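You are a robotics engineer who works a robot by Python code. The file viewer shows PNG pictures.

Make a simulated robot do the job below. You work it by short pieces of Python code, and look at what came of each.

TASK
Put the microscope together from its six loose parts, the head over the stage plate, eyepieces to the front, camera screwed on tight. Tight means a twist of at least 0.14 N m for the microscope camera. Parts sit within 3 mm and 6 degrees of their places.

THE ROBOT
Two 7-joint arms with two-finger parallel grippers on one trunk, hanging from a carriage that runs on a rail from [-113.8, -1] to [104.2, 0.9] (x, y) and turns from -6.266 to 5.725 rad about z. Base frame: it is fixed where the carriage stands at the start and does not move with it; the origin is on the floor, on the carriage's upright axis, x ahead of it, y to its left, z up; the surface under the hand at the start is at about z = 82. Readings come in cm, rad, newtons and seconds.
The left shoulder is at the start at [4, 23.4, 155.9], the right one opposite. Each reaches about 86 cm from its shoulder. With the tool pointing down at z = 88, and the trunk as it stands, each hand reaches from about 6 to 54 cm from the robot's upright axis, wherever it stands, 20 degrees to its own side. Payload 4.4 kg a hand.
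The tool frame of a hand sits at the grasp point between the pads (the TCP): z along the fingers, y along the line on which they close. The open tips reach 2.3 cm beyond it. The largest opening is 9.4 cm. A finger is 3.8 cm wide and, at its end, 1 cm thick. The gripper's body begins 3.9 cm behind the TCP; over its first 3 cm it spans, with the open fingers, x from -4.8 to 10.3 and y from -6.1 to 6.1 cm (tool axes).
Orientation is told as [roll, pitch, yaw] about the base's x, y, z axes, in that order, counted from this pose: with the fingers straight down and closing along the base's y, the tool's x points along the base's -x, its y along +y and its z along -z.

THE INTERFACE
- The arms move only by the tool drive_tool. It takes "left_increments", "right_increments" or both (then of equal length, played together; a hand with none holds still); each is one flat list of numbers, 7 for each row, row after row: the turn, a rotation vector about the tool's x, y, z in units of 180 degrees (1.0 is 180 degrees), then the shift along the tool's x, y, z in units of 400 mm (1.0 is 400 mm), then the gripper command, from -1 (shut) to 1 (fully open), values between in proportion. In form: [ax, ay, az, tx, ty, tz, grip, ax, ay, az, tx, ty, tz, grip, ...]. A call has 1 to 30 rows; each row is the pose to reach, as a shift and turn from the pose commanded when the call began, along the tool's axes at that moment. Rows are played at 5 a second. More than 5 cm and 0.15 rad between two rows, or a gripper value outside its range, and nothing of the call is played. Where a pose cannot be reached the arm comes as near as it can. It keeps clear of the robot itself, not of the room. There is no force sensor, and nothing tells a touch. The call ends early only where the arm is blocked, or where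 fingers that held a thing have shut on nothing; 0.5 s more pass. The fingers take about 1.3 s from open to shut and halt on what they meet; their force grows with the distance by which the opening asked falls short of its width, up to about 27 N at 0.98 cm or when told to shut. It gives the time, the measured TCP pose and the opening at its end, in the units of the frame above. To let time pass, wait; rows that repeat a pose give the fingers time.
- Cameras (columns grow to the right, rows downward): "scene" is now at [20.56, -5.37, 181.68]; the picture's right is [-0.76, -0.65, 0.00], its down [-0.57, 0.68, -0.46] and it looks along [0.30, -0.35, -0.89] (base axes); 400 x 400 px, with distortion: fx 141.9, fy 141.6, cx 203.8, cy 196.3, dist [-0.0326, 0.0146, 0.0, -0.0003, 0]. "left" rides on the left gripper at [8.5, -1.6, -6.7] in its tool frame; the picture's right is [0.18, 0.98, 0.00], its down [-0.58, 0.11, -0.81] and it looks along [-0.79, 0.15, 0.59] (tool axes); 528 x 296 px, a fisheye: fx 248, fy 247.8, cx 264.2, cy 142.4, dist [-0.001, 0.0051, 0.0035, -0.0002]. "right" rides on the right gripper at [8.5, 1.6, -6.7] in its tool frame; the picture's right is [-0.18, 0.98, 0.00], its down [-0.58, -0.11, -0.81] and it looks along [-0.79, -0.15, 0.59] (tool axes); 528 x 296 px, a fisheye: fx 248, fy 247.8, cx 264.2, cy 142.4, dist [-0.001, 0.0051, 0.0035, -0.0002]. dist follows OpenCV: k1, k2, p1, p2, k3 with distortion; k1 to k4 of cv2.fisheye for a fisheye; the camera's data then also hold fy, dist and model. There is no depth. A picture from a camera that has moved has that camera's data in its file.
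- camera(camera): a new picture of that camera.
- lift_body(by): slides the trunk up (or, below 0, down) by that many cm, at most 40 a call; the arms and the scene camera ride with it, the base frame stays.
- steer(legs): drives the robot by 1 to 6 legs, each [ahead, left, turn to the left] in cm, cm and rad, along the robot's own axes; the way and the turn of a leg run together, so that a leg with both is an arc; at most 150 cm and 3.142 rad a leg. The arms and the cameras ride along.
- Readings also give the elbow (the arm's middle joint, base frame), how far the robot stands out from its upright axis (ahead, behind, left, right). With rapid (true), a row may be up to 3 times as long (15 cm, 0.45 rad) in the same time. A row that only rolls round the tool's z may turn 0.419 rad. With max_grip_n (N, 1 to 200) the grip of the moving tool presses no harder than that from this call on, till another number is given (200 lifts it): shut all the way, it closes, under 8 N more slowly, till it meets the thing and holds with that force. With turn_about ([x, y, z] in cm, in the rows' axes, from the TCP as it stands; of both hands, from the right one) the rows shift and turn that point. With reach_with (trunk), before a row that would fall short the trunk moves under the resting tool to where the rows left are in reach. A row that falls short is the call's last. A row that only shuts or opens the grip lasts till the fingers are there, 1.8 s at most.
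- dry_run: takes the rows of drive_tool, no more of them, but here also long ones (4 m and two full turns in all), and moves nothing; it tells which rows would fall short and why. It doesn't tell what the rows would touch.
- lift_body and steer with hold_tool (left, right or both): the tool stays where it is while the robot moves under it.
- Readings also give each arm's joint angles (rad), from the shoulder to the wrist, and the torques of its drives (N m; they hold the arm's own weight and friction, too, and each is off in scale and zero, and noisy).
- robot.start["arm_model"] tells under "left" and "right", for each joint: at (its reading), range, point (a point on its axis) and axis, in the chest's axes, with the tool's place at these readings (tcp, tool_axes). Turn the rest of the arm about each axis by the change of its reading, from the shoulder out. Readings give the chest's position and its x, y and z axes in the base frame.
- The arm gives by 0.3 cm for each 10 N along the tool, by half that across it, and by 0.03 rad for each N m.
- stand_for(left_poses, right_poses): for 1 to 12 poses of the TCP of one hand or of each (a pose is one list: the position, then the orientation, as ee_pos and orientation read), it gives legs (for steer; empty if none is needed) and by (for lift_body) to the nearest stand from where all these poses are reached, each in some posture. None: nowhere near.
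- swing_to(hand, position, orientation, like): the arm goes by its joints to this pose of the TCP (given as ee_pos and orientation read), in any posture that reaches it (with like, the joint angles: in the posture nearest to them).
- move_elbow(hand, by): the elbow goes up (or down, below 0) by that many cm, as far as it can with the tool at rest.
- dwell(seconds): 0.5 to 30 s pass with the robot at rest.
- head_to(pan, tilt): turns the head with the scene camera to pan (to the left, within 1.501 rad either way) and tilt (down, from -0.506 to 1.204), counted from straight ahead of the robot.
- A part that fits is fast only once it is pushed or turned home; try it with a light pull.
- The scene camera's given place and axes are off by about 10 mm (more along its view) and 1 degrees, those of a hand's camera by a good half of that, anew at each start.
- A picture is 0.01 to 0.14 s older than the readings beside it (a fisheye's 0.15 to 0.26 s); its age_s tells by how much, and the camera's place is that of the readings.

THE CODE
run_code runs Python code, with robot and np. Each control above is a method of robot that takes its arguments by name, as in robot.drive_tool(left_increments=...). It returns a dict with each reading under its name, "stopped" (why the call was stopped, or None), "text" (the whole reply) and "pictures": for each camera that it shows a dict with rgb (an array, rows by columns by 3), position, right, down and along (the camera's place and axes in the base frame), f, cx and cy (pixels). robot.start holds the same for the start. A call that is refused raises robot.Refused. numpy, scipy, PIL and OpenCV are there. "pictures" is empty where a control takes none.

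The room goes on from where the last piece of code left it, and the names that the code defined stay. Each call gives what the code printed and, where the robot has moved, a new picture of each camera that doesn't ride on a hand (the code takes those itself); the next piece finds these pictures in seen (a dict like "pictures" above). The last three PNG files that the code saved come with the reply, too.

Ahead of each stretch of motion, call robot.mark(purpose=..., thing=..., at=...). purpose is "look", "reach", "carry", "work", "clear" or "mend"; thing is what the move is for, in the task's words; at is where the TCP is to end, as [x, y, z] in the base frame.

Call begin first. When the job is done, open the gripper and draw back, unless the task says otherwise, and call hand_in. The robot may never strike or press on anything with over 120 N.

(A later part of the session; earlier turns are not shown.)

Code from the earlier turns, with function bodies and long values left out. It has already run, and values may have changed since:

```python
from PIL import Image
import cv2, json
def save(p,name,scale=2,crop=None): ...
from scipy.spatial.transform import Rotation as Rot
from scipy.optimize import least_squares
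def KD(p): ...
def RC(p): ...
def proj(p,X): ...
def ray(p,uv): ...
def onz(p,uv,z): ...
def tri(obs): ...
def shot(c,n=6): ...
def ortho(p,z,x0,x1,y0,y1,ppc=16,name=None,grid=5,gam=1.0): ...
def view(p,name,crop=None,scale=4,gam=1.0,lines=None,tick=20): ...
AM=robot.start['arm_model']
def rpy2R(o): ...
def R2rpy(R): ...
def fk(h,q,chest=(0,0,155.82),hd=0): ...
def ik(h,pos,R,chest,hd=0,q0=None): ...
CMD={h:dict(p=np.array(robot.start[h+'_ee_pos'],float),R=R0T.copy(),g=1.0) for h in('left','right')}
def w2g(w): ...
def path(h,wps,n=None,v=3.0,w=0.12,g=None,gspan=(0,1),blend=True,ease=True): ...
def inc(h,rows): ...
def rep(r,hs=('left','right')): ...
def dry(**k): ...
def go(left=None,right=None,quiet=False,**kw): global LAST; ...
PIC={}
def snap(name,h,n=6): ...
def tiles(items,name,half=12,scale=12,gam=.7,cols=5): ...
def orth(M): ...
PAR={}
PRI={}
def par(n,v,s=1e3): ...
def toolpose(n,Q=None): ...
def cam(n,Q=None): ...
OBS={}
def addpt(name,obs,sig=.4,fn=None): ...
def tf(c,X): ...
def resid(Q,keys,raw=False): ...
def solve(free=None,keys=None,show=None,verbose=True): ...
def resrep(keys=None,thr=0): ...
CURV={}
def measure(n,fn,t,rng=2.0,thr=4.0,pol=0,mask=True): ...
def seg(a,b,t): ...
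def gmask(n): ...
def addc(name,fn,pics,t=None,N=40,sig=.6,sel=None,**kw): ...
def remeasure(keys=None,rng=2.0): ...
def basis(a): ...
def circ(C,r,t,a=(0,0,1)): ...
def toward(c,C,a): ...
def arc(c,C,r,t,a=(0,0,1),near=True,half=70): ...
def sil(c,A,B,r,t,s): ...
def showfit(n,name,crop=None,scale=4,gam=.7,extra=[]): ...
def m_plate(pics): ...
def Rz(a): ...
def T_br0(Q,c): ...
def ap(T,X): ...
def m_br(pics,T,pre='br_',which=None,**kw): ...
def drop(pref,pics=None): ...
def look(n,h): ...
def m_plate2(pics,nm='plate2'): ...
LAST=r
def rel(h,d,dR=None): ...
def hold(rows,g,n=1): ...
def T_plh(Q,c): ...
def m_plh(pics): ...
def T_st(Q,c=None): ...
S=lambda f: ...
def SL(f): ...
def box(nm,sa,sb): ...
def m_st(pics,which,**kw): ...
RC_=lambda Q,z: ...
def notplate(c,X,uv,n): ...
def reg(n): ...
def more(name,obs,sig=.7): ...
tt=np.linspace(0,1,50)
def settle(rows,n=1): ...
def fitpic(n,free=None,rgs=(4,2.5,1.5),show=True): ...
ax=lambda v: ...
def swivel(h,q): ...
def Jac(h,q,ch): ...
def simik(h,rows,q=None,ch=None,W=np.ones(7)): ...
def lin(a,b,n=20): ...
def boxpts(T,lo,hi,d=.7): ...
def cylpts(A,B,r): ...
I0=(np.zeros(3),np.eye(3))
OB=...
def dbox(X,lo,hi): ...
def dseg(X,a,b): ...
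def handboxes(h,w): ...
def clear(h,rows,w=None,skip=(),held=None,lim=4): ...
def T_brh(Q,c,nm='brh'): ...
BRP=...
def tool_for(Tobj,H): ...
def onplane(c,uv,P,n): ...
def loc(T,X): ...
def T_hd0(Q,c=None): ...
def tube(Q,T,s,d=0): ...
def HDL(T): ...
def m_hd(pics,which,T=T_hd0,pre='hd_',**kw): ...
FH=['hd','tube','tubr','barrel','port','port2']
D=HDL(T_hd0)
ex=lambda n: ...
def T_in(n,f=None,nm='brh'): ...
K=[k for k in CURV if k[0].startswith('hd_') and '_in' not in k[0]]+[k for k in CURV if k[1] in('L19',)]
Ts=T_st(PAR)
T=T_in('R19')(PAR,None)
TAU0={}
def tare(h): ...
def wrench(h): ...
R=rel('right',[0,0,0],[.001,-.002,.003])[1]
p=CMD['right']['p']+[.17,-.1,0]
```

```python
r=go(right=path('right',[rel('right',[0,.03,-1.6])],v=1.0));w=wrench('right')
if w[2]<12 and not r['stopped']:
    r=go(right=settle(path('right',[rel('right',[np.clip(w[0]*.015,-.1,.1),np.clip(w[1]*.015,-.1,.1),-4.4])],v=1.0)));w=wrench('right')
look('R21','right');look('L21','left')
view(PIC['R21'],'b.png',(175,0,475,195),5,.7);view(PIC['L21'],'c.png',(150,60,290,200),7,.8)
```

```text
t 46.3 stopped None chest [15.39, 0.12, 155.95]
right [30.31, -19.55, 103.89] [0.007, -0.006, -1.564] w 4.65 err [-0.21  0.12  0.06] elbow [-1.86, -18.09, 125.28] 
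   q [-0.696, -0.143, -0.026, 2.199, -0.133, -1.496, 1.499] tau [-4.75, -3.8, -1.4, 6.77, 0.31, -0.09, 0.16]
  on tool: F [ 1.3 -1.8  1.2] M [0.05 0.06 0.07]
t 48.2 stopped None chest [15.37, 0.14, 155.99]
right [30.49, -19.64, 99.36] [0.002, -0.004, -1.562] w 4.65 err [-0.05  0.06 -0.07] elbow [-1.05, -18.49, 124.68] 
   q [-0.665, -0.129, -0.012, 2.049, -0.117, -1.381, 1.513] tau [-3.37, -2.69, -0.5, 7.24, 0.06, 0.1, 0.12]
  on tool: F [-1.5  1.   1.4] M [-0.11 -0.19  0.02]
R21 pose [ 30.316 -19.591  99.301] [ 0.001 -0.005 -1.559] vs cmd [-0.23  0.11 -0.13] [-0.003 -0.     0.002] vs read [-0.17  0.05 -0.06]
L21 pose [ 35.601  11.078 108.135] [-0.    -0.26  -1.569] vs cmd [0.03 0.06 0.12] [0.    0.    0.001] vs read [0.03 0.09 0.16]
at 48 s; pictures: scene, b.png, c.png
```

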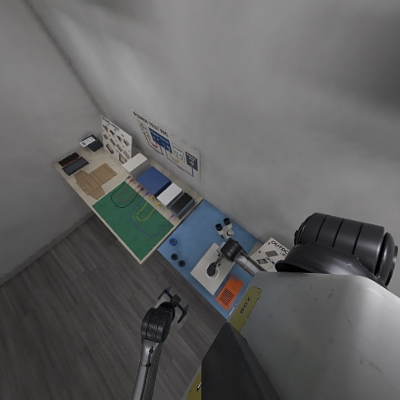

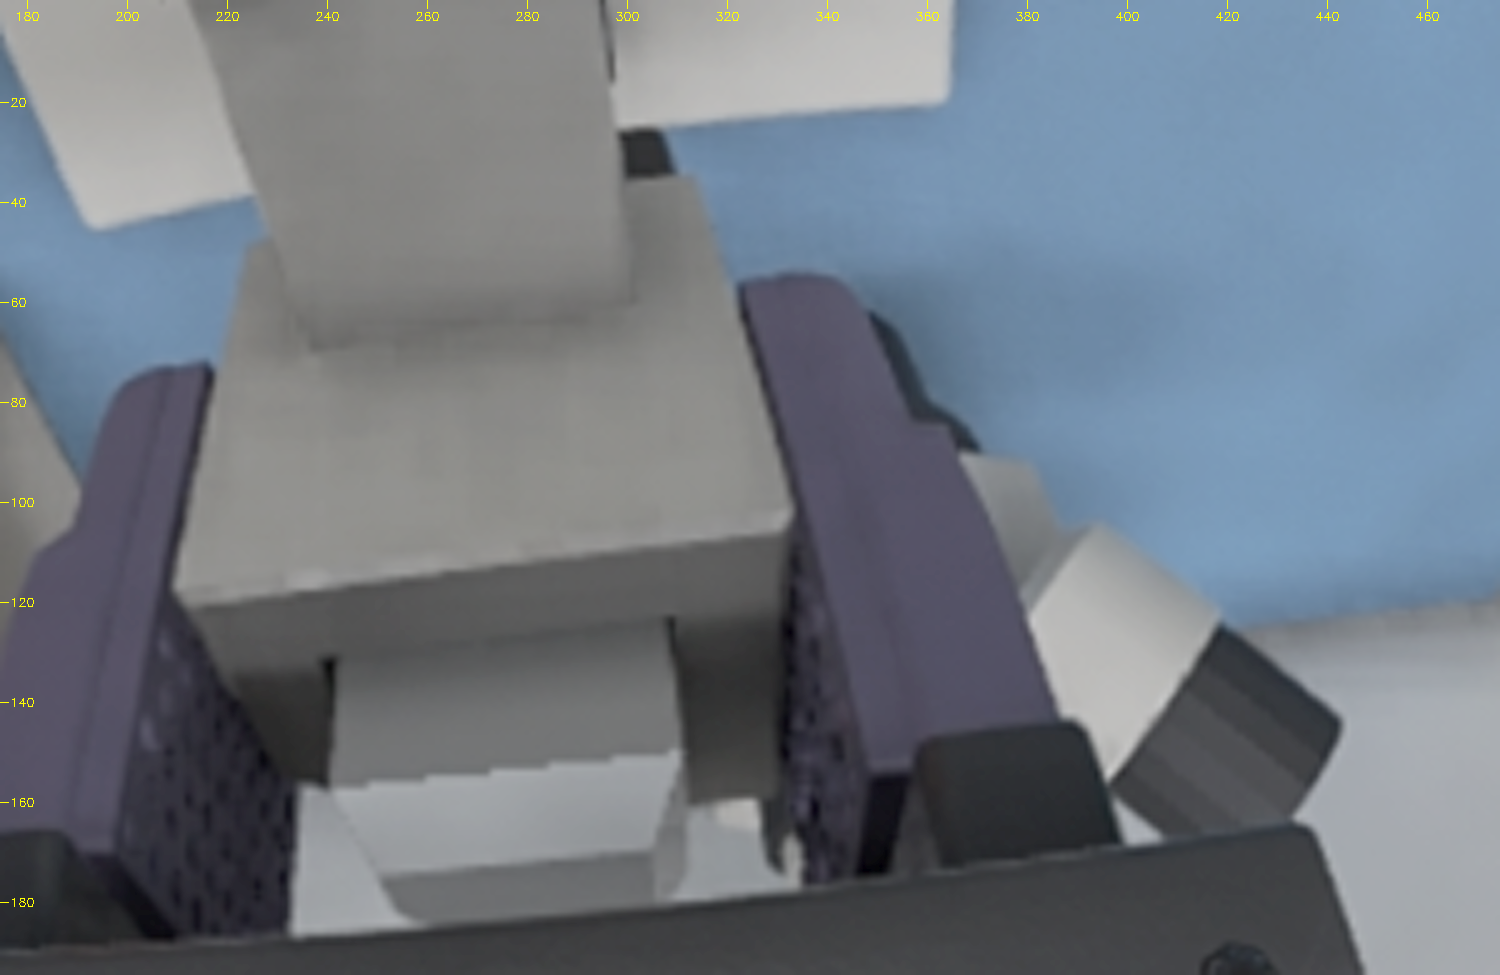

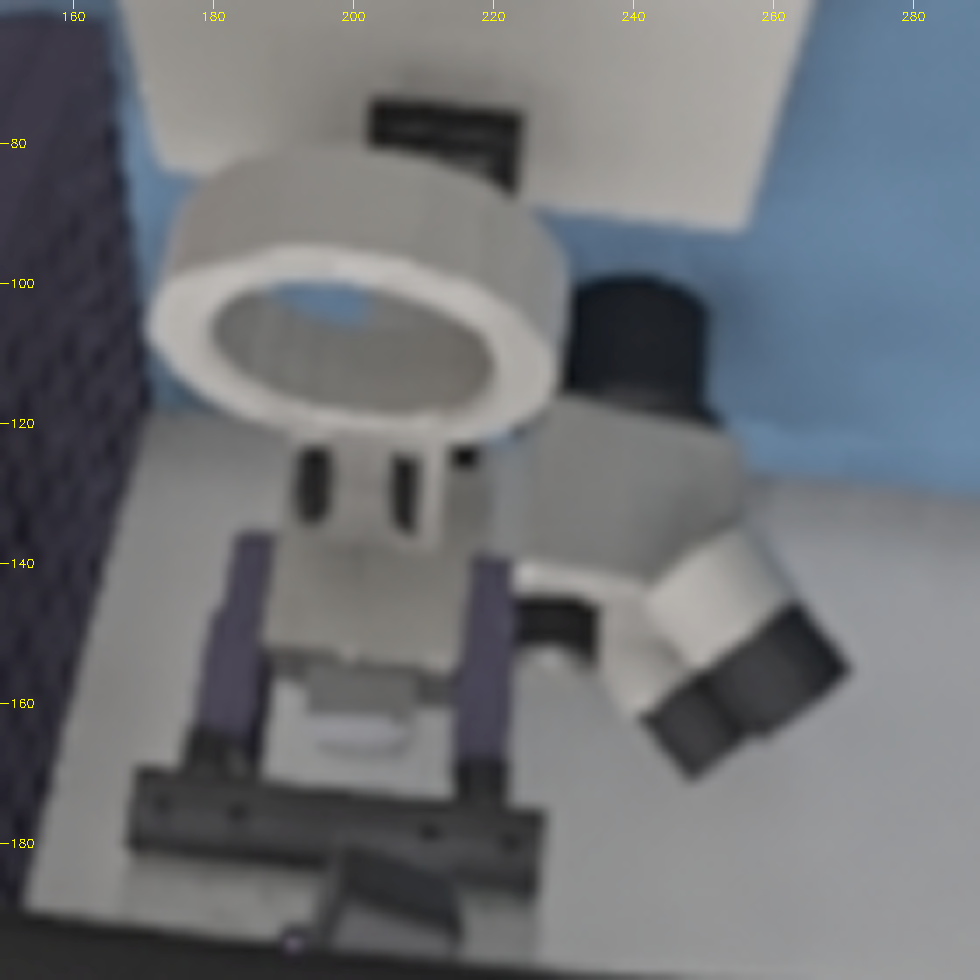

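```python
def edge_v(n,u0,u1,v0,v1):
    a=PIC[n]['rgb'][v0:v1,u0:u1].astype(float).mean((1,2));g=np.abs(np.gradient(a));i=g.argmax();s=slice(max(i-2,0),i+3);return v0+(g[s]**2*np.arange(len(g))[s]).sum()/(g[s]**2).sum()
def sockz(n):
    c=cam(n);T=T_brh(PAR,c);v=edge_v(n,272,280,140,168);z=loc(T,onplane(c,[(275.5,v)],ap(T,[0,.89,0]),T[1][:,1]))[0,2];print(n,'post edge row',round(v,2),'socket front edge',round(edge_v(n,272,280,107,116),2),'socket bottom above collar',round(PAR['post'][2]-z-PAR['col'][3],3))
sockz('R21');tare('right')
robot.mark(purpose='work',thing='head bracket',at=[30.4,-19.6,99.0])
r=go(right=settle(path('right',[rel('right',[0,0,-.95])],n=4),2));w=wrench('right');look('R22','right');sockz('R22')
view(PIC['R22'],'b.png',(175,0,375,195),5,.7)
```

```text
R21 post edge row 153.37 socket front edge 112.35 socket bottom above collar 0.372
t 49.5 stopped None chest [15.37, 0.12, 156.0]
right [30.38, -19.8, 99.32] [0.001, 0.003, -1.563] w 4.63 err [-0.16 -0.1   0.84] elbow [-0.87, -18.56, 124.56] 
   q [-0.663, -0.129, -0.009, 2.046, -0.105, -1.379, 1.51] tau [-4.55, -0.9, 1.26, 0.41, -0.42, 0.65, 0.04]
  on tool: F [-2.6  2.4 24.7] M [ 0.08  0.1  -0.08]
R22 pose [ 30.452 -19.698  99.316] [ 0.     0.003 -1.56 ] vs cmd [-0.09  0.    0.83] [0.005 0.001 0.001] vs read [ 0.07  0.1  -0.  ]
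R22 post edge row 154.61 socket front edge 113.28 socket bottom above collar 0.318
at 50 s; pictures: scene, b.png
```

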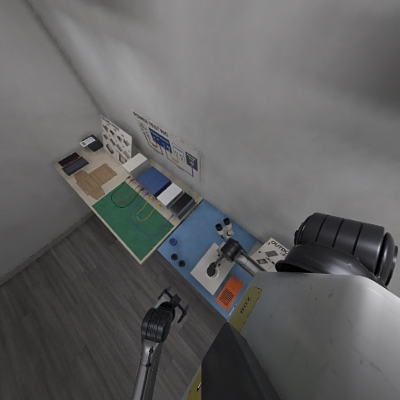

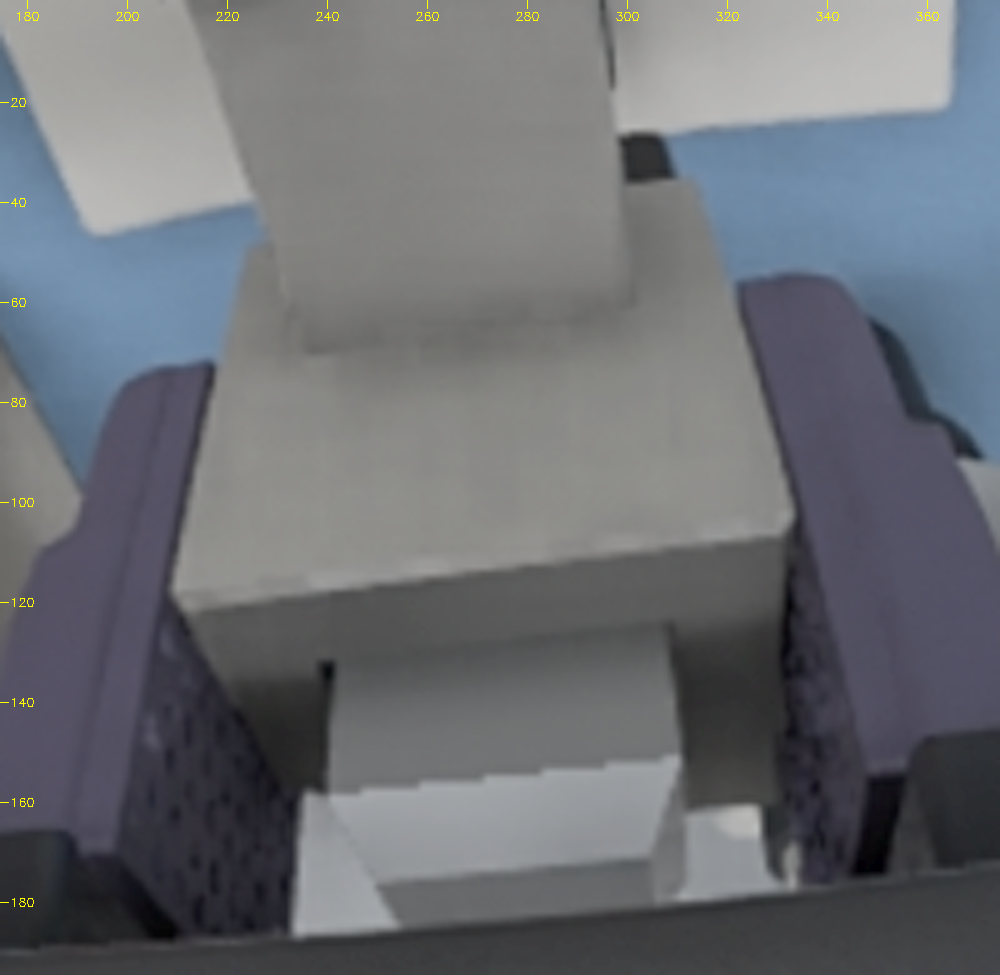

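```python
Ts=T_st(PAR);c=cam('R8')
ls=[(ap(Ts,seg([-1.3,.895,z],[1.3,.895,z],tt)),col) for z,col in((10.96,(255,0,0)),(11.3,(0,255,0)))]
ls+=[(ap(Ts,seg([-2.1,1.69,z],[2.1,1.69,z],tt)),col) for z,col in((9.62,(0,255,255)),(10.96,(255,0,0)),(11.3,(0,255,0)))]
view(c,'a.png',(35,80,130,165),12,.55,lines=ls,tick=10)
c=cam('R21');T=T_brh(PAR,c)
ls=[(ap(T,seg([-2.3,1.943,z],[2.3,1.943,z],tt)),(255,0,0)) for z in(0,4.755)]+[(ap(T,seg([-1.3,.91,4.755],[1.3,.91,4.755],tt)),(255,0,0))]+[(ap(T,seg([0,1.69,z],[2.15,1.69,z],tt)),col) for z,col in((-1.35,(0,255,0)),(-1.7,(0,255,255)))]
view(c,'b.png',(205,10,345,160),7,.7,lines=ls,tick=10)
print(PAR['col'],PAR['post'])
view(PIC['R16'],'c.png',(215,0,325,105),9,.9,lines=[(ap(T_br0(PAR,0),seg([-2.3,1.943,z],[2.3,1.943,z],tt)),(255,0,0)) for z in(0,4.755)] and None,tick=10)
```

```text
[ 2.17   1.679  9.617 10.947] [ 1.308  0.895 17.31 ]
at 50 s; pictures: a.png, b.png, c.png
```

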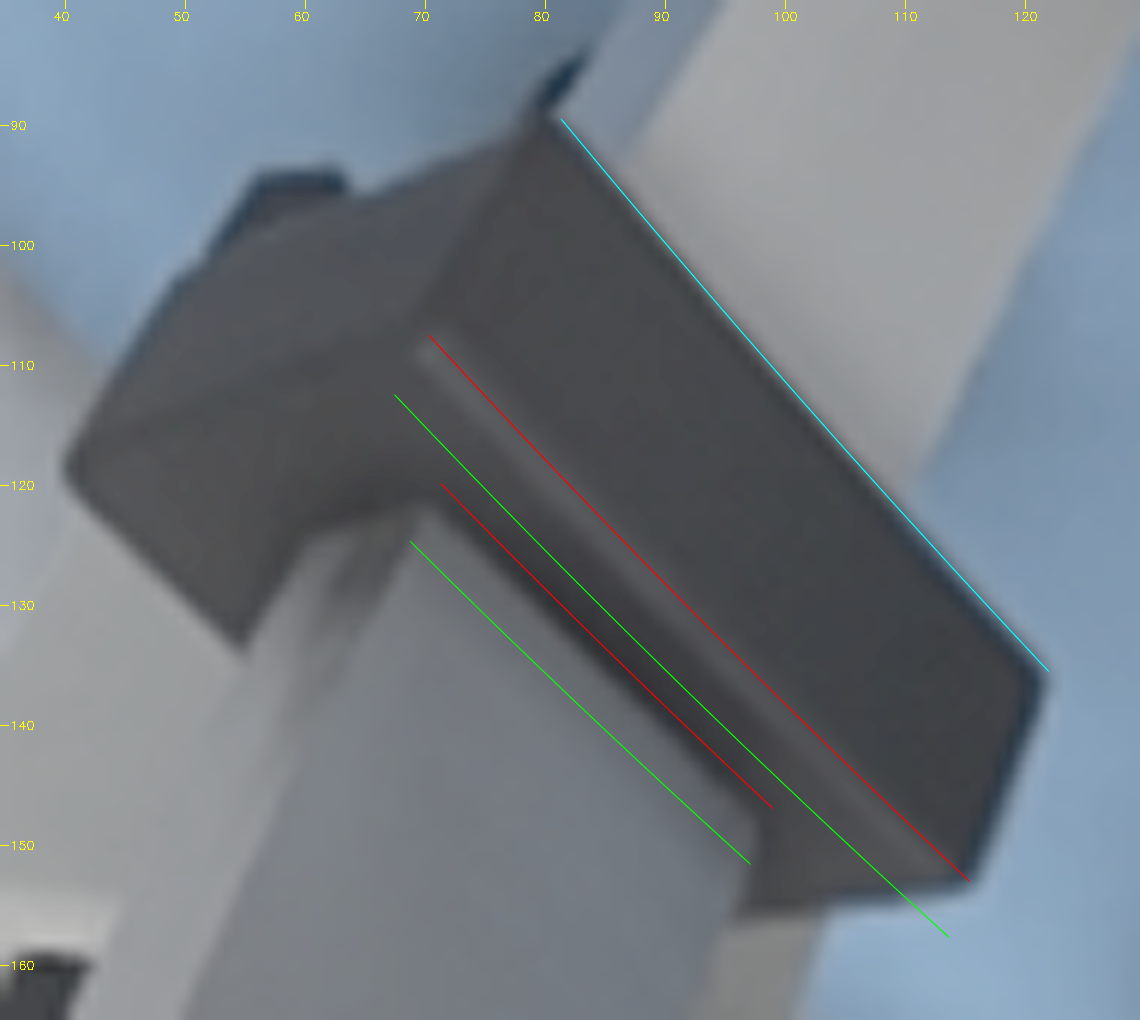

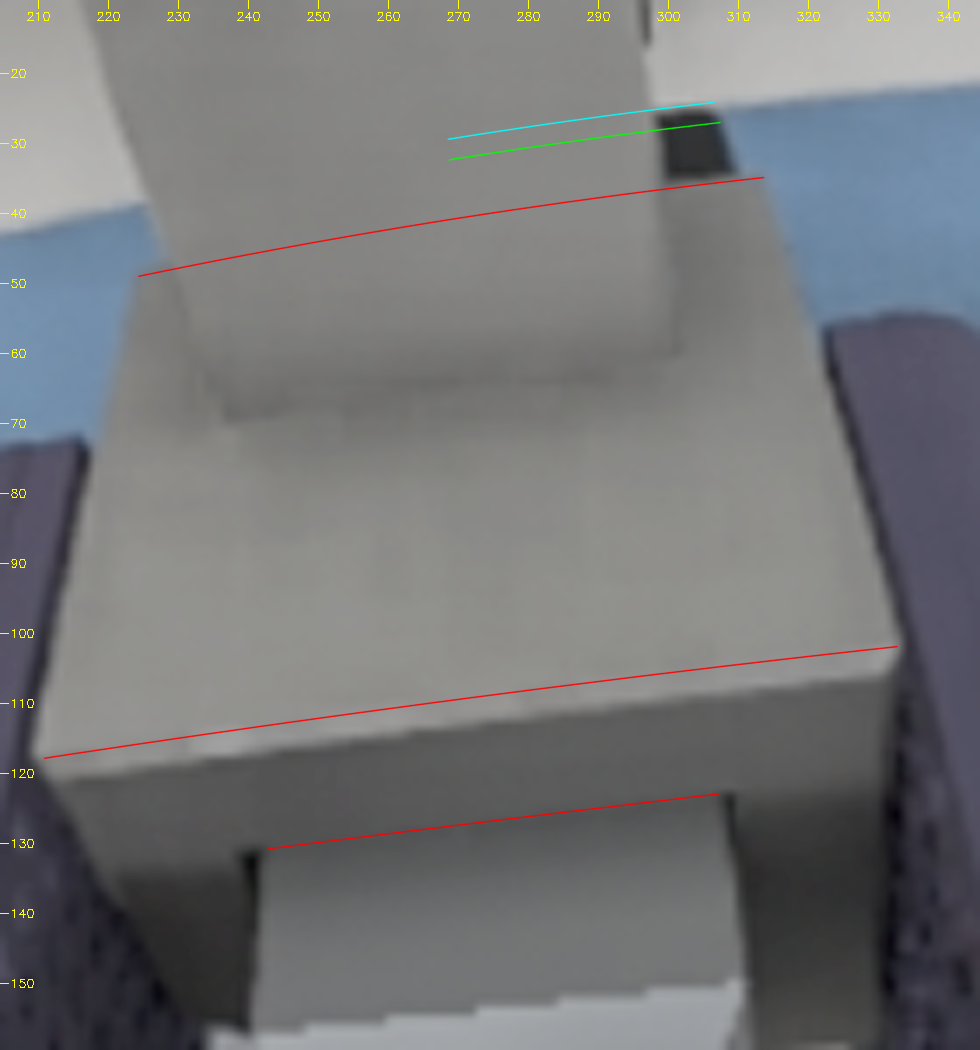

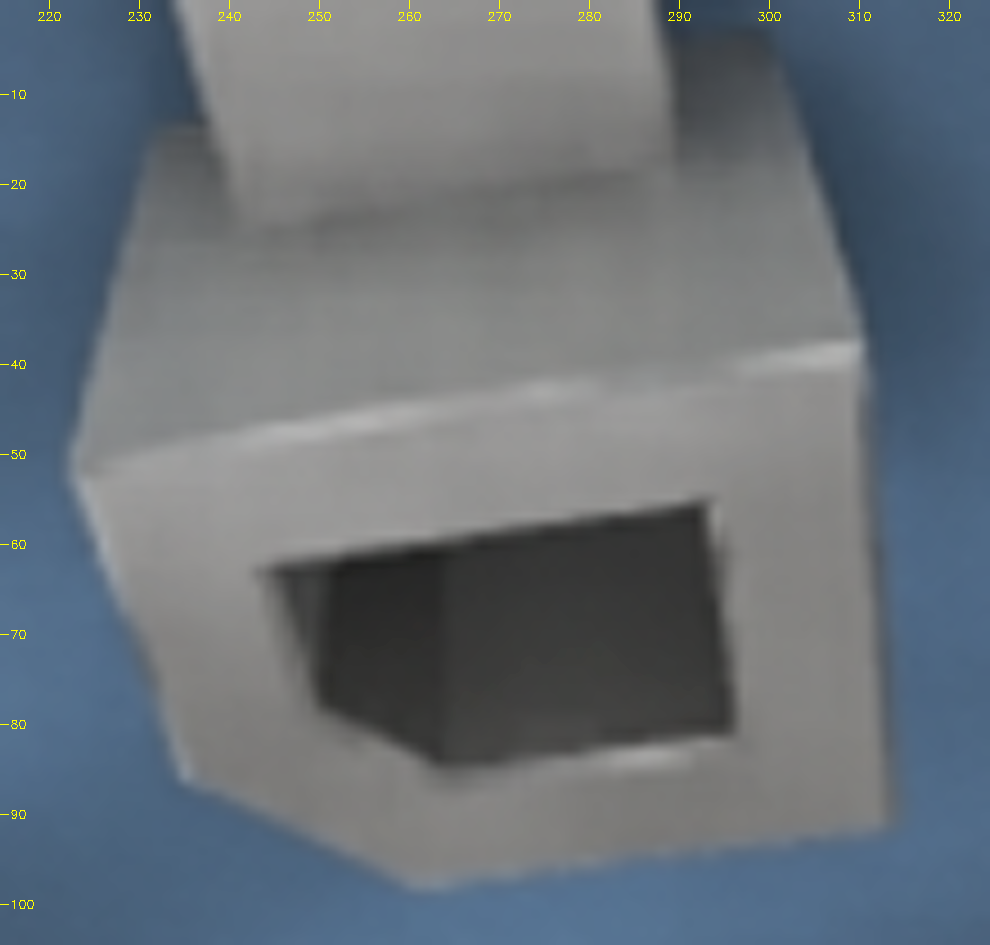

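```python
r=go(right=settle(path('right',[rel('right',[0,0,.95+.28])],n=3),2));w=wrench('right');look('R23','right');sockz('R23')
```

```text
t 50.6 stopped None chest [15.37, 0.15, 155.98]
right [30.51, -19.67, 99.62] [0.0, -0.001, -1.562] w 4.65 err [-0.03  0.03 -0.09] elbow [-1.2, -18.15, 124.84] 
   q [-0.667, -0.133, -0.01, 2.059, -0.115, -1.388, 1.508] tau [-2.75, -1.94, 0.0, 7.35, -0.05, 0.13, 0.08]
  on tool: F [-1.3  1.6  0.4] M [-0.13 -0.17 -0.05]
R23 pose [ 30.462 -19.601  99.616] [ 0.001 -0.002 -1.56 ] vs cmd [-0.08  0.1  -0.1 ] [ 0.    -0.     0.002] vs read [-0.05  0.07 -0.  ]
R23 post edge row 148.14 socket front edge 113.39 socket bottom above collar 0.603
at 51 s; pictures: scene
```

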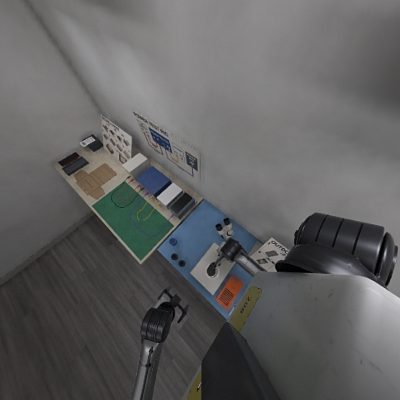

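```python
seat=CMD['right']['p']-[0,0,.28];Rr=CMD['right']['R']
r=go(right=path('right',[(seat+[0,0,7.3],Rr)],v=2.4),quiet=True)
r=go(right=path('right',[(seat+[0,0,5.9],Rr)],v=1.0),quiet=True);w=wrench('right')
if w[2]<8:
    rows=path('right',[(seat+[0,0,.1],Rr)],v=1.6);rows+=[(seat+[0,0,z],Rr,-1.) for z in(-.4,-.8,-1.1,-1.1)]
    r=go(right=rows);w=wrench('right');look('R24','right');sockz('R24')
    r=go(right=[(seat+[0,0,z],Rr,-1.) for z in(-.5,-.1,.05,.05,.05)]);w=wrench('right');look('R25','right');sockz('R25')
```

```text
on tool: F [ 2.6 -1.2 -0.6] M [ 0.09  0.45 -0.02]
t 55.3 stopped None chest [15.36, 0.12, 156.0]
right [30.34, -19.77, 99.24] [0.002, 0.004, -1.561] w 4.65 err [-0.2  -0.07  0.91] elbow [-0.8, -18.47, 124.79] 
   q [-0.661, -0.131, -0.005, 2.042, -0.103, -1.377, 1.506] tau [-3.97, -1.49, 1.49, 0.04, -0.57, 0.44, -0.01]
  on tool: F [-4.3  2.4 25.7] M [ 0.19 -0.35 -0.11]
R24 pose [ 30.444 -19.697  99.103] [ 0.001  0.004 -1.561] vs cmd [-0.1   0.    0.77] [ 0.006 -0.001  0.001] vs read [ 0.1   0.07 -0.14]
R24 post edge row 154.61 socket front edge 113.44 socket bottom above collar 0.318
t 56.3 stopped None chest [15.36, 0.16, 155.97]
right [30.47, -19.78, 99.43] [0.001, -0.002, -1.562] w 4.65 err [-0.07 -0.08 -0.05] elbow [-0.84, -18.18, 124.88] 
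   q [-0.665, -0.134, -0.007, 2.053, -0.113, -1.382, 1.506] tau [-3.09, -2.46, 0.43, 7.22, -0.3, 0.29, 0.05]
  on tool: F [-0.7  1.8  1.1] M [ 0.05  0.05 -0.04]
R25 pose [ 30.417 -19.546  99.457] [ 0.    -0.004 -1.56 ] vs cmd [-0.13  0.16 -0.03] [-0.002  0.001  0.002] vs read [-0.05  0.23  0.03]
R25 post edge row 152.01 socket front edge 114.64 socket bottom above collar 0.431
at 56 s; pictures: scene
```

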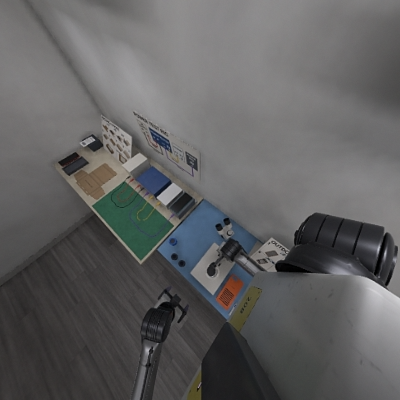

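```python
Th=T_hd0(PAR)
for nm,ob in dict(flb=dict(R16=(104,114),R17=(81,171.5),R19=(362,50),L1=(253,121.5)),rlb=dict(R16=(58,129),R17=(35,177.5),L1=(226,115.5))).items():
    X,e=tri([(cam(n),uv) for n,uv in ob.items()]);print(nm,loc(Th,X),e)
print(loc(Th,onz(cam('R1'),[(100,0),(107,22),(86,54.5),(95,54),(53,3)],Th[0][2]+11.3)))
print(loc(Th,onz(cam('L1'),[(224,139),(240,142)],Th[0][2]+11.3)))
PIC['S3']['hand']='scene'
def hview(n,z,ppc=40):
    c=cam(n);X,Y=np.meshgrid(np.arange(-7,7,1/ppc),np.arange(8,-8,-1/ppc));uv=proj(c,ap(Th,np.c_[X.ravel(),Y.ravel(),np.full(X.size,z)])).astype(np.float32)
    im=cv2.remap(c['rgb'],uv[:,0].reshape(X.shape),uv[:,1].reshape(X.shape),cv2.INTER_CUBIC);ov=im.copy()
    for k in range(17): cv2.line(ov,(k*ppc,0),(k*ppc,999),(255,255*(k!=7),0),1);cv2.line(ov,(0,k*ppc),(999,k*ppc),(255,255*(k!=8),0),1)
    return cv2.addWeighted(im,.75,ov,.25,0)
Image.fromarray(np.hstack([hview('S3',11.3),hview('R1',11.3)])).save('a.png')
a=view(PIC['R14'],None,(0,115,110,280),6,.55,tick=10);b=view(PIC['R17'],None,(0,115,130,280),6,.55,tick=10);Image.fromarray(np.hstack([a,b])).save('b.png')
```

```text
flb [-2.683  3.119  5.197] [array([-0. ,  0.2]), array([0. , 0.2]), array([-0.4, -0.1]), array([0.3, 0. ])]
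rlb [-2.767 -3.45   5.323] [array([-0.7,  0.1]), array([ 0.8, -0.3]), array([0. , 0.1])]
[[-3.059 -2.353 11.3  ]
 [-3.075 -0.015 11.3  ]
 [ 1.052  3.308 11.3  ]
 [-0.184  3.404 11.3  ]
 [ 2.624 -3.3   11.3  ]]
[[-3.801 -3.565 11.3  ]
 [-3.92  -0.056 11.3  ]]
at 56 s; pictures: a.png, b.png
```

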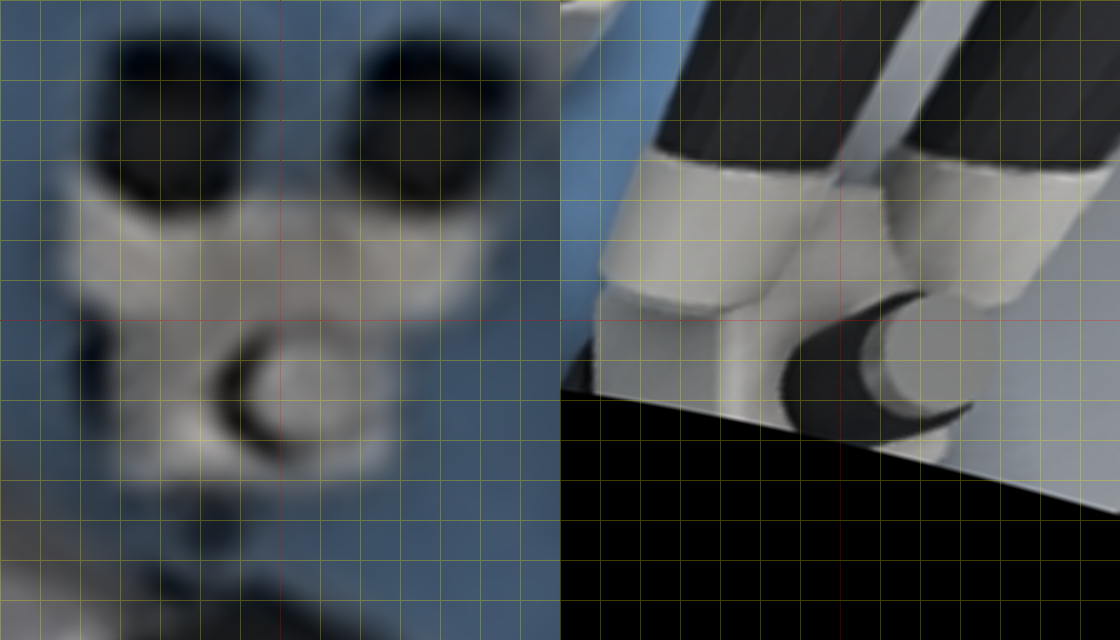

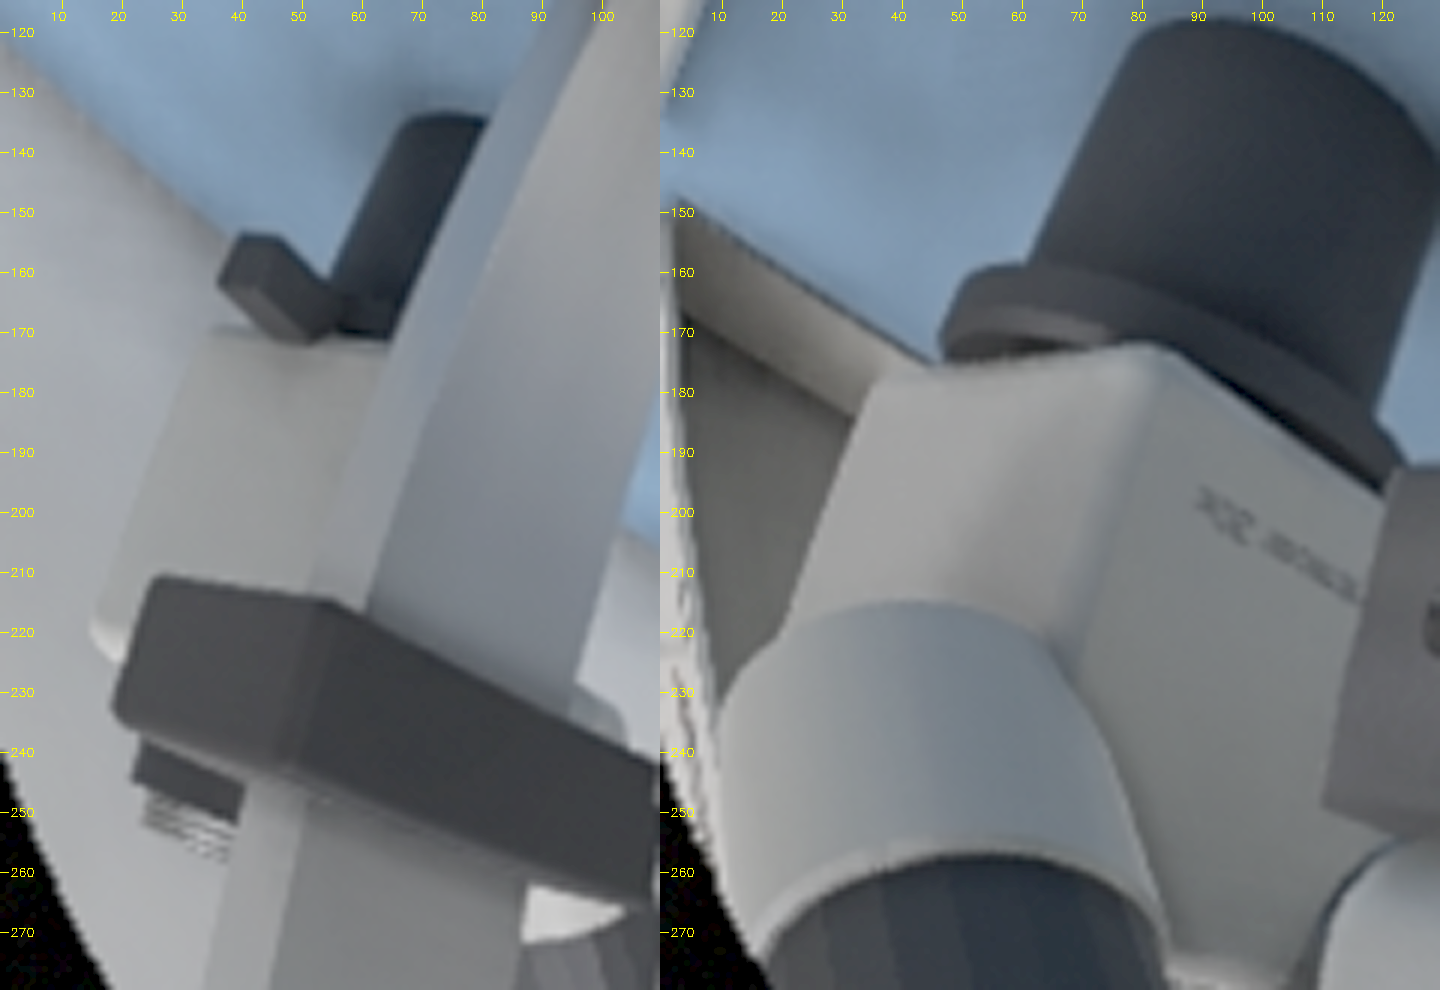

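```python
Ts=T_st(PAR);Th=T_hd0(PAR)
OB['head']=ap(Th,np.vstack([boxpts(I0,[-2.75,-3.8,5.2],[2.75,3.3,11.8]),cylpts([0,0,0],[0,0,4.4],2.66),cylpts([0,0,4.4],[0,0,5.2],3.3),boxpts(I0,[-.5,-5.5,4.4],[.5,-3,5.4]),cylpts([0,-1.78,11.8],[0,-1.78,13.9],1.5)]+[cylpts([s*3.1,1.4,9.8],[s*3.1,5.8,14.2],2.05) for s in(1,-1)]));HDP=loc(Th,OB['head'])
OB['br']=ap((ap(Ts,[0,0,11.2]),Ts[1]),BRP)
Gh=ap(Th,[0,-2.45,10.7]);yh=PAR['hd'][2]+np.pi/2;print(Gh,yh)
Rh=rpy2R([0,0,yh]);HH0=(Rh.T@(Th[0]-Gh),Rh.T@Th[1])
robot.mark(purpose='clear',thing='head bracket',at=[30.5,-19.7,105])
g=w2g(7.3);r=go(right=[(seat+[0,0,-.2],Rr,-1.),(seat+[0,0,-.2],Rr,-1.),(seat+[0,0,-.2],Rr,w2g(6.2))])
look('R26','right');sockz('R26')
rows=settle(path('right',[(seat+[0,-.2,6],Rr),([32.6,-26,105],[0,0,-1.0]),(Gh+[0,0,11.3],[0,0,yh-.12]),(Gh+[0,0,6],[0,0,yh])],v=2.4,g=g,gspan=(0,.3)))
print(clear('right',rows))
# look ahead: the carry of the head
preh=tool_for((ap(Ts,[0,11.53,13.15+1.2]),Ts[1]),HH0);print(preh[0])
sv=dict(CMD['right']);CMD['right']=dict(p=rows[-1][0],R=rows[-1][1],g=g);r2=path('right',[(Gh,None),(Gh+[1,1,21],[0,0,yh+.3]),preh]);CMD['right']=sv
qs,el=simik('right',rows+r2);print(el[::4].round(0).tolist(),el[-1],qs[-1],qs[:,5].min(),qs[:,3].max())
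dry(right=rows)
```

```text
[ 34.484 -31.111  92.729] -0.24346921669121668
t 57.4 stopped None chest [15.37, 0.13, 155.98]
right [30.38, -19.66, 99.26] [0.003, -0.004, -1.562] w 6.24 err [-0.16  0.04  0.03] elbow [-0.88, -18.4, 124.59] 
   q [-0.663, -0.136, -0.009, 2.046, -0.119, -1.375, 1.508] tau [-4.54, -2.09, -0.26, 6.16, 0.04, 0.11, 0.06]
R26 pose [ 30.419 -19.623  99.231] [ 0.003 -0.005 -1.559] vs cmd [-0.12  0.08 -0.  ] [-0.003 -0.002  0.002] vs read [ 0.04  0.04 -0.03]
R26 post edge row 155.88 socket front edge 113.19 socket bottom above collar 0.263
22 rows; near: {('post', 'f+'): (2.0, 0), ('post', 'f-'): (1.8, 0), ('post', 'body'): (1.5, 0), ('br', 'f+'): (1.0, 0), ('br', 'f-'): (0.7, 0), ('br', 'body'): (3.6, 0), ('wall', 'elbow'): (-3.4, 16), ('wall', 'fore'): (-0.9, 16), ('head', 'f+'): (2.2, 21), ('head', 'f-'): (2.2, 21)} 
 q end [-0.54  0.48 -0.17  1.96  0.32 -1.33  0.58] margin [0.46 0.26 2.39 0.27 2.53 0.43 1.5 ] elbow [  5. -40. 126.]
-3.4
[ 30.372 -10.676 108.875]
[[-1.0, -18.0, 125.0], [-2.0, -18.0, 125.0], [-0.0, -26.0, 124.0], [2.0, -35.0, 125.0], [4.0, -40.0, 126.0], [5.0, -40.0, 126.0], [5.0, -40.0, 125.0], [6.0, -40.0, 125.0], [6.0, -44.0, 128.0], [8.0, -47.0, 129.0], [11.0, -46.0, 127.0], [14.0, -43.0, 125.0], [17.0, -41.0, 123.0]] [ 17.236 -40.528 122.653] [-0.109  0.55  -1.071  2.282  0.156 -1.74  -0.404] -1.739756254488569 2.4141872331431378
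every row is in reach
at 57 s; pictures: scene
```

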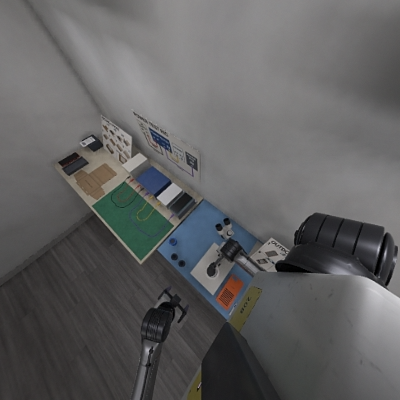

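```python
def Jac(h,q,ch,hd=0):
    p,R,_=fk(h,q,ch,hd);J=np.zeros((6,7))
    for i in range(7):
        d=q.copy();d[i]+=1e-5;p2,R2,_=fk(h,d,ch,hd);J[:,i]=np.r_[(p2-p)/100,Rot.from_matrix(R2@R.T).as_rotvec()]/1e-5
    return p,R,J
def sim2(h,rows,q,stands):
    q=np.array(q,float);out=[];el=[];lo,hi=np.array(AM[h]['range']).T
    for (p,R,g),(x,z,hd) in zip(rows,stands):
        ch=(x,.1,z)
        for it in range(3):
            p0,R0_,J=Jac(h,q,ch,hd);e=np.r_[(p-p0)/100,Rot.from_matrix(R@R0_.T).as_rotvec()];w=np.ones(7)
            for k in range(2):
                dq=w*(np.linalg.pinv(J*w)@e);bad=(q+dq<lo+.02)|(q+dq>hi-.02)
                if not bad.any(): break
                w=w*np.where(bad,.01,1)
            q=q+dq
        out.append(q.copy());el.append(fk(h,q,ch,hd)[2][3])
    return np.array(out),np.array(el)
def pathfrom(h,start,wps,**k):
    sv=CMD[h];CMD[h]=dict(p=start[0],R=start[1],g=start[2]);r=path(h,wps,**k);CMD[h]=sv;return r
up=path('right',[(seat+[0,-.2,6],Rr)],v=2.4)
to=pathfrom('right',up[-1],[([32.6,-26,105],[0,0,-1.0]),(Gh+[0,0,11.3],[0,0,yh-.12]),(Gh+[0,0,6],[0,0,yh]),(Gh,None)])
car=pathfrom('right',to[-1],[(Gh+[2,0,8],[0,0,yh]),([40,-22,112],[0,0,yh+.3]),([35,-11,110],[0,0,.9]),preh])
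for x,hd in[(15.4,0),(8,0),(0,0),(-6,0),(15.4,-.4),(8,-.3),(0,-.2)]:
    n=8;stn=[(15.4,156,0)]*len(up)+[(15.4+(x-15.4)*(i+1)/n,156,hd*(i+1)/n) for i in range(n)]+[(x,156,hd)]*(len(to)+len(car))
    qs,el=sim2('right',up+[up[-1]]*n+to+car,LAST['right_joint angles'],stn);i=len(up)+n+len(to)-1
    ql,ell=sim2('left',[(CMD['left']['p'],CMD['left']['R'],0)]*n,LAST['left_joint angles'],stn[len(up):len(up)+n])
    print(x,hd,'pick',el[i].round(0),'end',el[-1].round(0),'min y',el[:,1].min().round(1),'q6',qs[:,5].min().round(2),'qend',qs[-1].round(2),'left',ql[-1].round(2))
```

```text
15.4 0 pick [  6. -39. 124.] end [ 20. -41. 123.] min y -41.5 q6 -1.83 qend [-0.03  0.58 -1.16  2.28  0.19 -1.73 -0.32] left [-0.13  0.59 -0.86  2.22  0.4  -1.45 -0.57]
8 0 pick [  5. -37. 122.] end [ 17. -40. 123.] min y -40.3 q6 -1.88 qend [ 0.09  0.54 -1.06  2.18  0.34 -1.73 -0.41] left [ 0.03  0.53 -0.81  2.09  0.54 -1.48 -0.64]
0 0 pick [  4. -35. 120.] end [ 13. -38. 123.] min y -38.4 q6 -1.88 qend [ 0.22  0.48 -0.97  2.03  0.45 -1.73 -0.52] left [ 0.19  0.47 -0.77  1.9   0.64 -1.49 -0.73]
-6 0 pick [  4. -34. 120.] end [ 10. -37. 123.] min y -36.5 q6 -1.86 qend [ 0.31  0.43 -0.91  1.88  0.51 -1.72 -0.61] left [ 0.31  0.41 -0.76  1.73  0.7  -1.49 -0.81]
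15.4 -0.4 pick [  4. -32. 120.] end [ 12. -37. 121.] min y -37.4 q6 -1.93 qend [ 0.19  0.42 -1.32  2.15  0.29 -1.78 -0.58] left [-0.47  0.74 -0.68  2.34  0.25 -1.24 -0.25]
8 -0.3 pick [  4. -33. 120.] end [ 11. -37. 122.] min y -37.1 q6 -1.92 qend [ 0.26  0.38 -1.21  2.04  0.38 -1.77 -0.59] left [-0.22  0.72 -0.65  2.22  0.49 -1.33 -0.42]
0 -0.2 pick [  4. -33. 120.] end [ 10. -36. 122.] min y -36.1 q6 -1.88 qend [ 0.33  0.35 -1.08  1.91  0.46 -1.74 -0.64] left [ 0.03  0.62 -0.66  2.02  0.65 -1.41 -0.6 ]
at 57 s; pictures: none, as the robot has not moved
```

```python
def ik_el(h,pos,R,ch,q0,ey,hd=0):
    lo,hi=np.array(AM[h]['range']).T
    def f(q):
        p,Rq,P=fk(h,q,ch,hd);return np.r_[p-pos,30*Rot.from_matrix(Rq@R.T).as_rotvec(),.1*(P[3][1]-ey)]
    return least_squares(f,np.clip(q0,lo+.04,hi-.04),bounds=(lo+.03,hi-.03)).x
ch=LAST['chest position'];top=Gh+[0,0,12.5]
dn=pathfrom('right',(top,Rh,1),[(Gh,None)])
for ey in(-30,-25,-20,-16,-12):
    q=ik_el('right',top,Rh,ch,np.array(LAST['right_joint angles']),ey)
    qs,el=sim2('right',dn+car,q,[(15.4,156,0)]*99);print(ey,q.round(2),'pick',el[len(dn)-1].round(0),'end',el[-1].round(0),'y range',el[:,1].min().round(1),el[:,1].max().round(1),'q6',qs[:,5].min().round(2),'q2',qs[:,1].min().round(2),'qend',qs[-1].round(2))
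qs,el=simik('right',up);qa=qs[-1];print(qa)
qb=ik_el('right',top,Rh,ch,qa,-20)
for s in np.linspace(0,1,6):
    p,R,P=fk('right',qa+(qb-qa)*s,ch);print(p,R2rpy(R),P[3])
```

```text
-30 [-0.58  0.17  0.13  2.17  0.21 -1.6   0.23] pick [  5. -29. 122.] end [ 12. -38. 122.] y range -37.7 -28.8 q6 -1.9 q2 0.14 qend [-0.26  0.46 -0.9   2.28  0.07 -1.76 -0.59]
-25 [-0.55  0.03  0.23  2.17  0.14 -1.63  0.07] pick [  5. -25. 121.] end [  9. -35. 122.] y range -35.2 -24.0 q6 -1.91 q2 0.02 qend [-0.36  0.38 -0.78  2.28 -0.   -1.76 -0.72]
-20 [-0.51 -0.12  0.33  2.17  0.06 -1.65 -0.1 ] pick [  6. -20. 121.] end [  5. -32. 122.] y range -31.7 -18.7 q6 -1.9 q2 -0.13 qend [-0.46  0.28 -0.66  2.28 -0.08 -1.76 -0.88]
-16 [-0.46 -0.23  0.43  2.17 -0.   -1.65 -0.24] pick [  7. -17. 121.] end [  3. -28. 123.] y range -27.8 -14.2 q6 -1.87 q2 -0.26 qend [-0.54  0.16 -0.56  2.28 -0.16 -1.74 -1.04]
-12 [-0.4  -0.35  0.53  2.17 -0.07 -1.65 -0.39] pick [  9. -14. 121.] end [  0. -24. 124.] y range -23.6 -10.2 q6 -1.84 q2 -0.38 qend [-0.61  0.05 -0.47  2.28 -0.23 -1.71 -1.19]
[-0.693 -0.143 -0.021  2.244 -0.126 -1.547  1.489]
[ 30.543 -19.902 105.432] [ 0.001 -0.002 -1.562] [ -1.885 -17.892 125.475]
[ 31.445 -22.21  105.141] [-0.007 -0.007 -1.295] [ -0.797 -18.316 124.674]
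[ 32.297 -24.496 104.984] [-0.013 -0.006 -1.03 ] [  0.312 -18.74  123.924]
[ 33.092 -26.748 104.953] [-0.014 -0.002 -0.766] [  1.437 -19.163 123.225]
[ 33.822 -28.956 105.038] [-0.009  0.002 -0.504] [  2.577 -19.583 122.577]
[ 34.484 -31.111 105.229] [-0.    -0.    -0.243] [  3.729 -20.    121.979]
at 57 s; pictures: none, as the robot has not moved
```

```python
r=go(right=path('right',[(seat+[0,-.3,6.8],Rr)],v=2.4,g=w2g(7.3),gspan=(0,.6)))
top=Gh+[0,0,12.8];qb=ik_el('right',top,Rh,ch,np.array(r['right_joint angles']),-20);print(qb)
robot.mark(purpose='reach',thing='microscope head',at=Gh.tolist())
r=robot.swing_to(hand='right',position=top.tolist(),orientation=[0,0,float(yh)],like=qb.tolist());LAST=r
CMD['right'].update(p=top.copy(),R=Rh.copy());rep(r);print(r['stands out'])
look('R27','right');look('L27','left')
view(PIC['R27'],'r.png',None,2,.8);view(PIC['L27'],'c.png',(150,0,300,200),5,.8)
rows=settle(path('right',[(Gh+[0,0,4.2],Rh)],v=2.4));clear('right',rows)
```

```text
t 58.8 stopped None chest [15.38, 0.13, 155.9]
right [30.36, -19.99, 106.49] [0.003, -0.004, -1.562] w 7.36 err [-0.18  0.01  0.26] elbow [-2.11, -17.97, 125.77] 
   q [-0.702, -0.141, -0.028, 2.283, -0.129, -1.574, 1.491] tau [-4.56, -2.52, -0.16, 6.03, 0.02, 0.13, 0.07]
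[-0.51  -0.116  0.333  2.177  0.065 -1.659 -0.097]
t 61.2 stopped None chest [15.38, 0.13, 155.96]
left [35.54, 11.07, 108.05] [-0.001, -0.261, -1.569] w 9.4 err [-0.03  0.06  0.04] elbow [17.01, 42.34, 123.31] 
   q [-0.127, 0.585, -0.86, 2.22, 0.403, -1.456, -0.569] tau [3.47, 2.46, 2.46, 8.82, 0.11, 0.25, -0.02]
right [34.48, -31.18, 105.5] [-0.002, 0.002, -0.242] w 7.36 err [-0.   -0.07 -0.03] elbow [3.56, -20.65, 121.92] 
   q [-0.517, -0.106, 0.326, 2.182, 0.072, -1.66, -0.086] tau [-1.42, -0.04, 1.11, 5.77, -0.2, 0.16, 0.11]
[26.7, 19.3, 50.1, 36.7]
R27 pose [ 34.482 -31.091 105.487] [-0.    -0.001 -0.243] vs cmd [-0.    0.02 -0.04] [-0.001 -0.001  0.   ] vs read [ 0.    0.09 -0.01]
L27 pose [ 35.612  11.056 108.148] [-0.    -0.26  -1.569] vs cmd [0.04 0.04 0.13] [-0.     0.     0.001] vs read [ 0.07 -0.01  0.1 ]
7 rows; near: {('head', 'f+'): (1.2, 6), ('head', 'f-'): (1.2, 6), ('post', 'body'): (4.0, 6), ('br', 'body'): (3.0, 6)} 
 q end [-0.48 -0.1   0.32  1.9   0.06 -1.41 -0.09] margin [0.64 0.29 2.24 0.36 2.79 0.37 2.91] elbow [  5. -20. 121.]
at 61 s; pictures: scene, r.png, c.png
```

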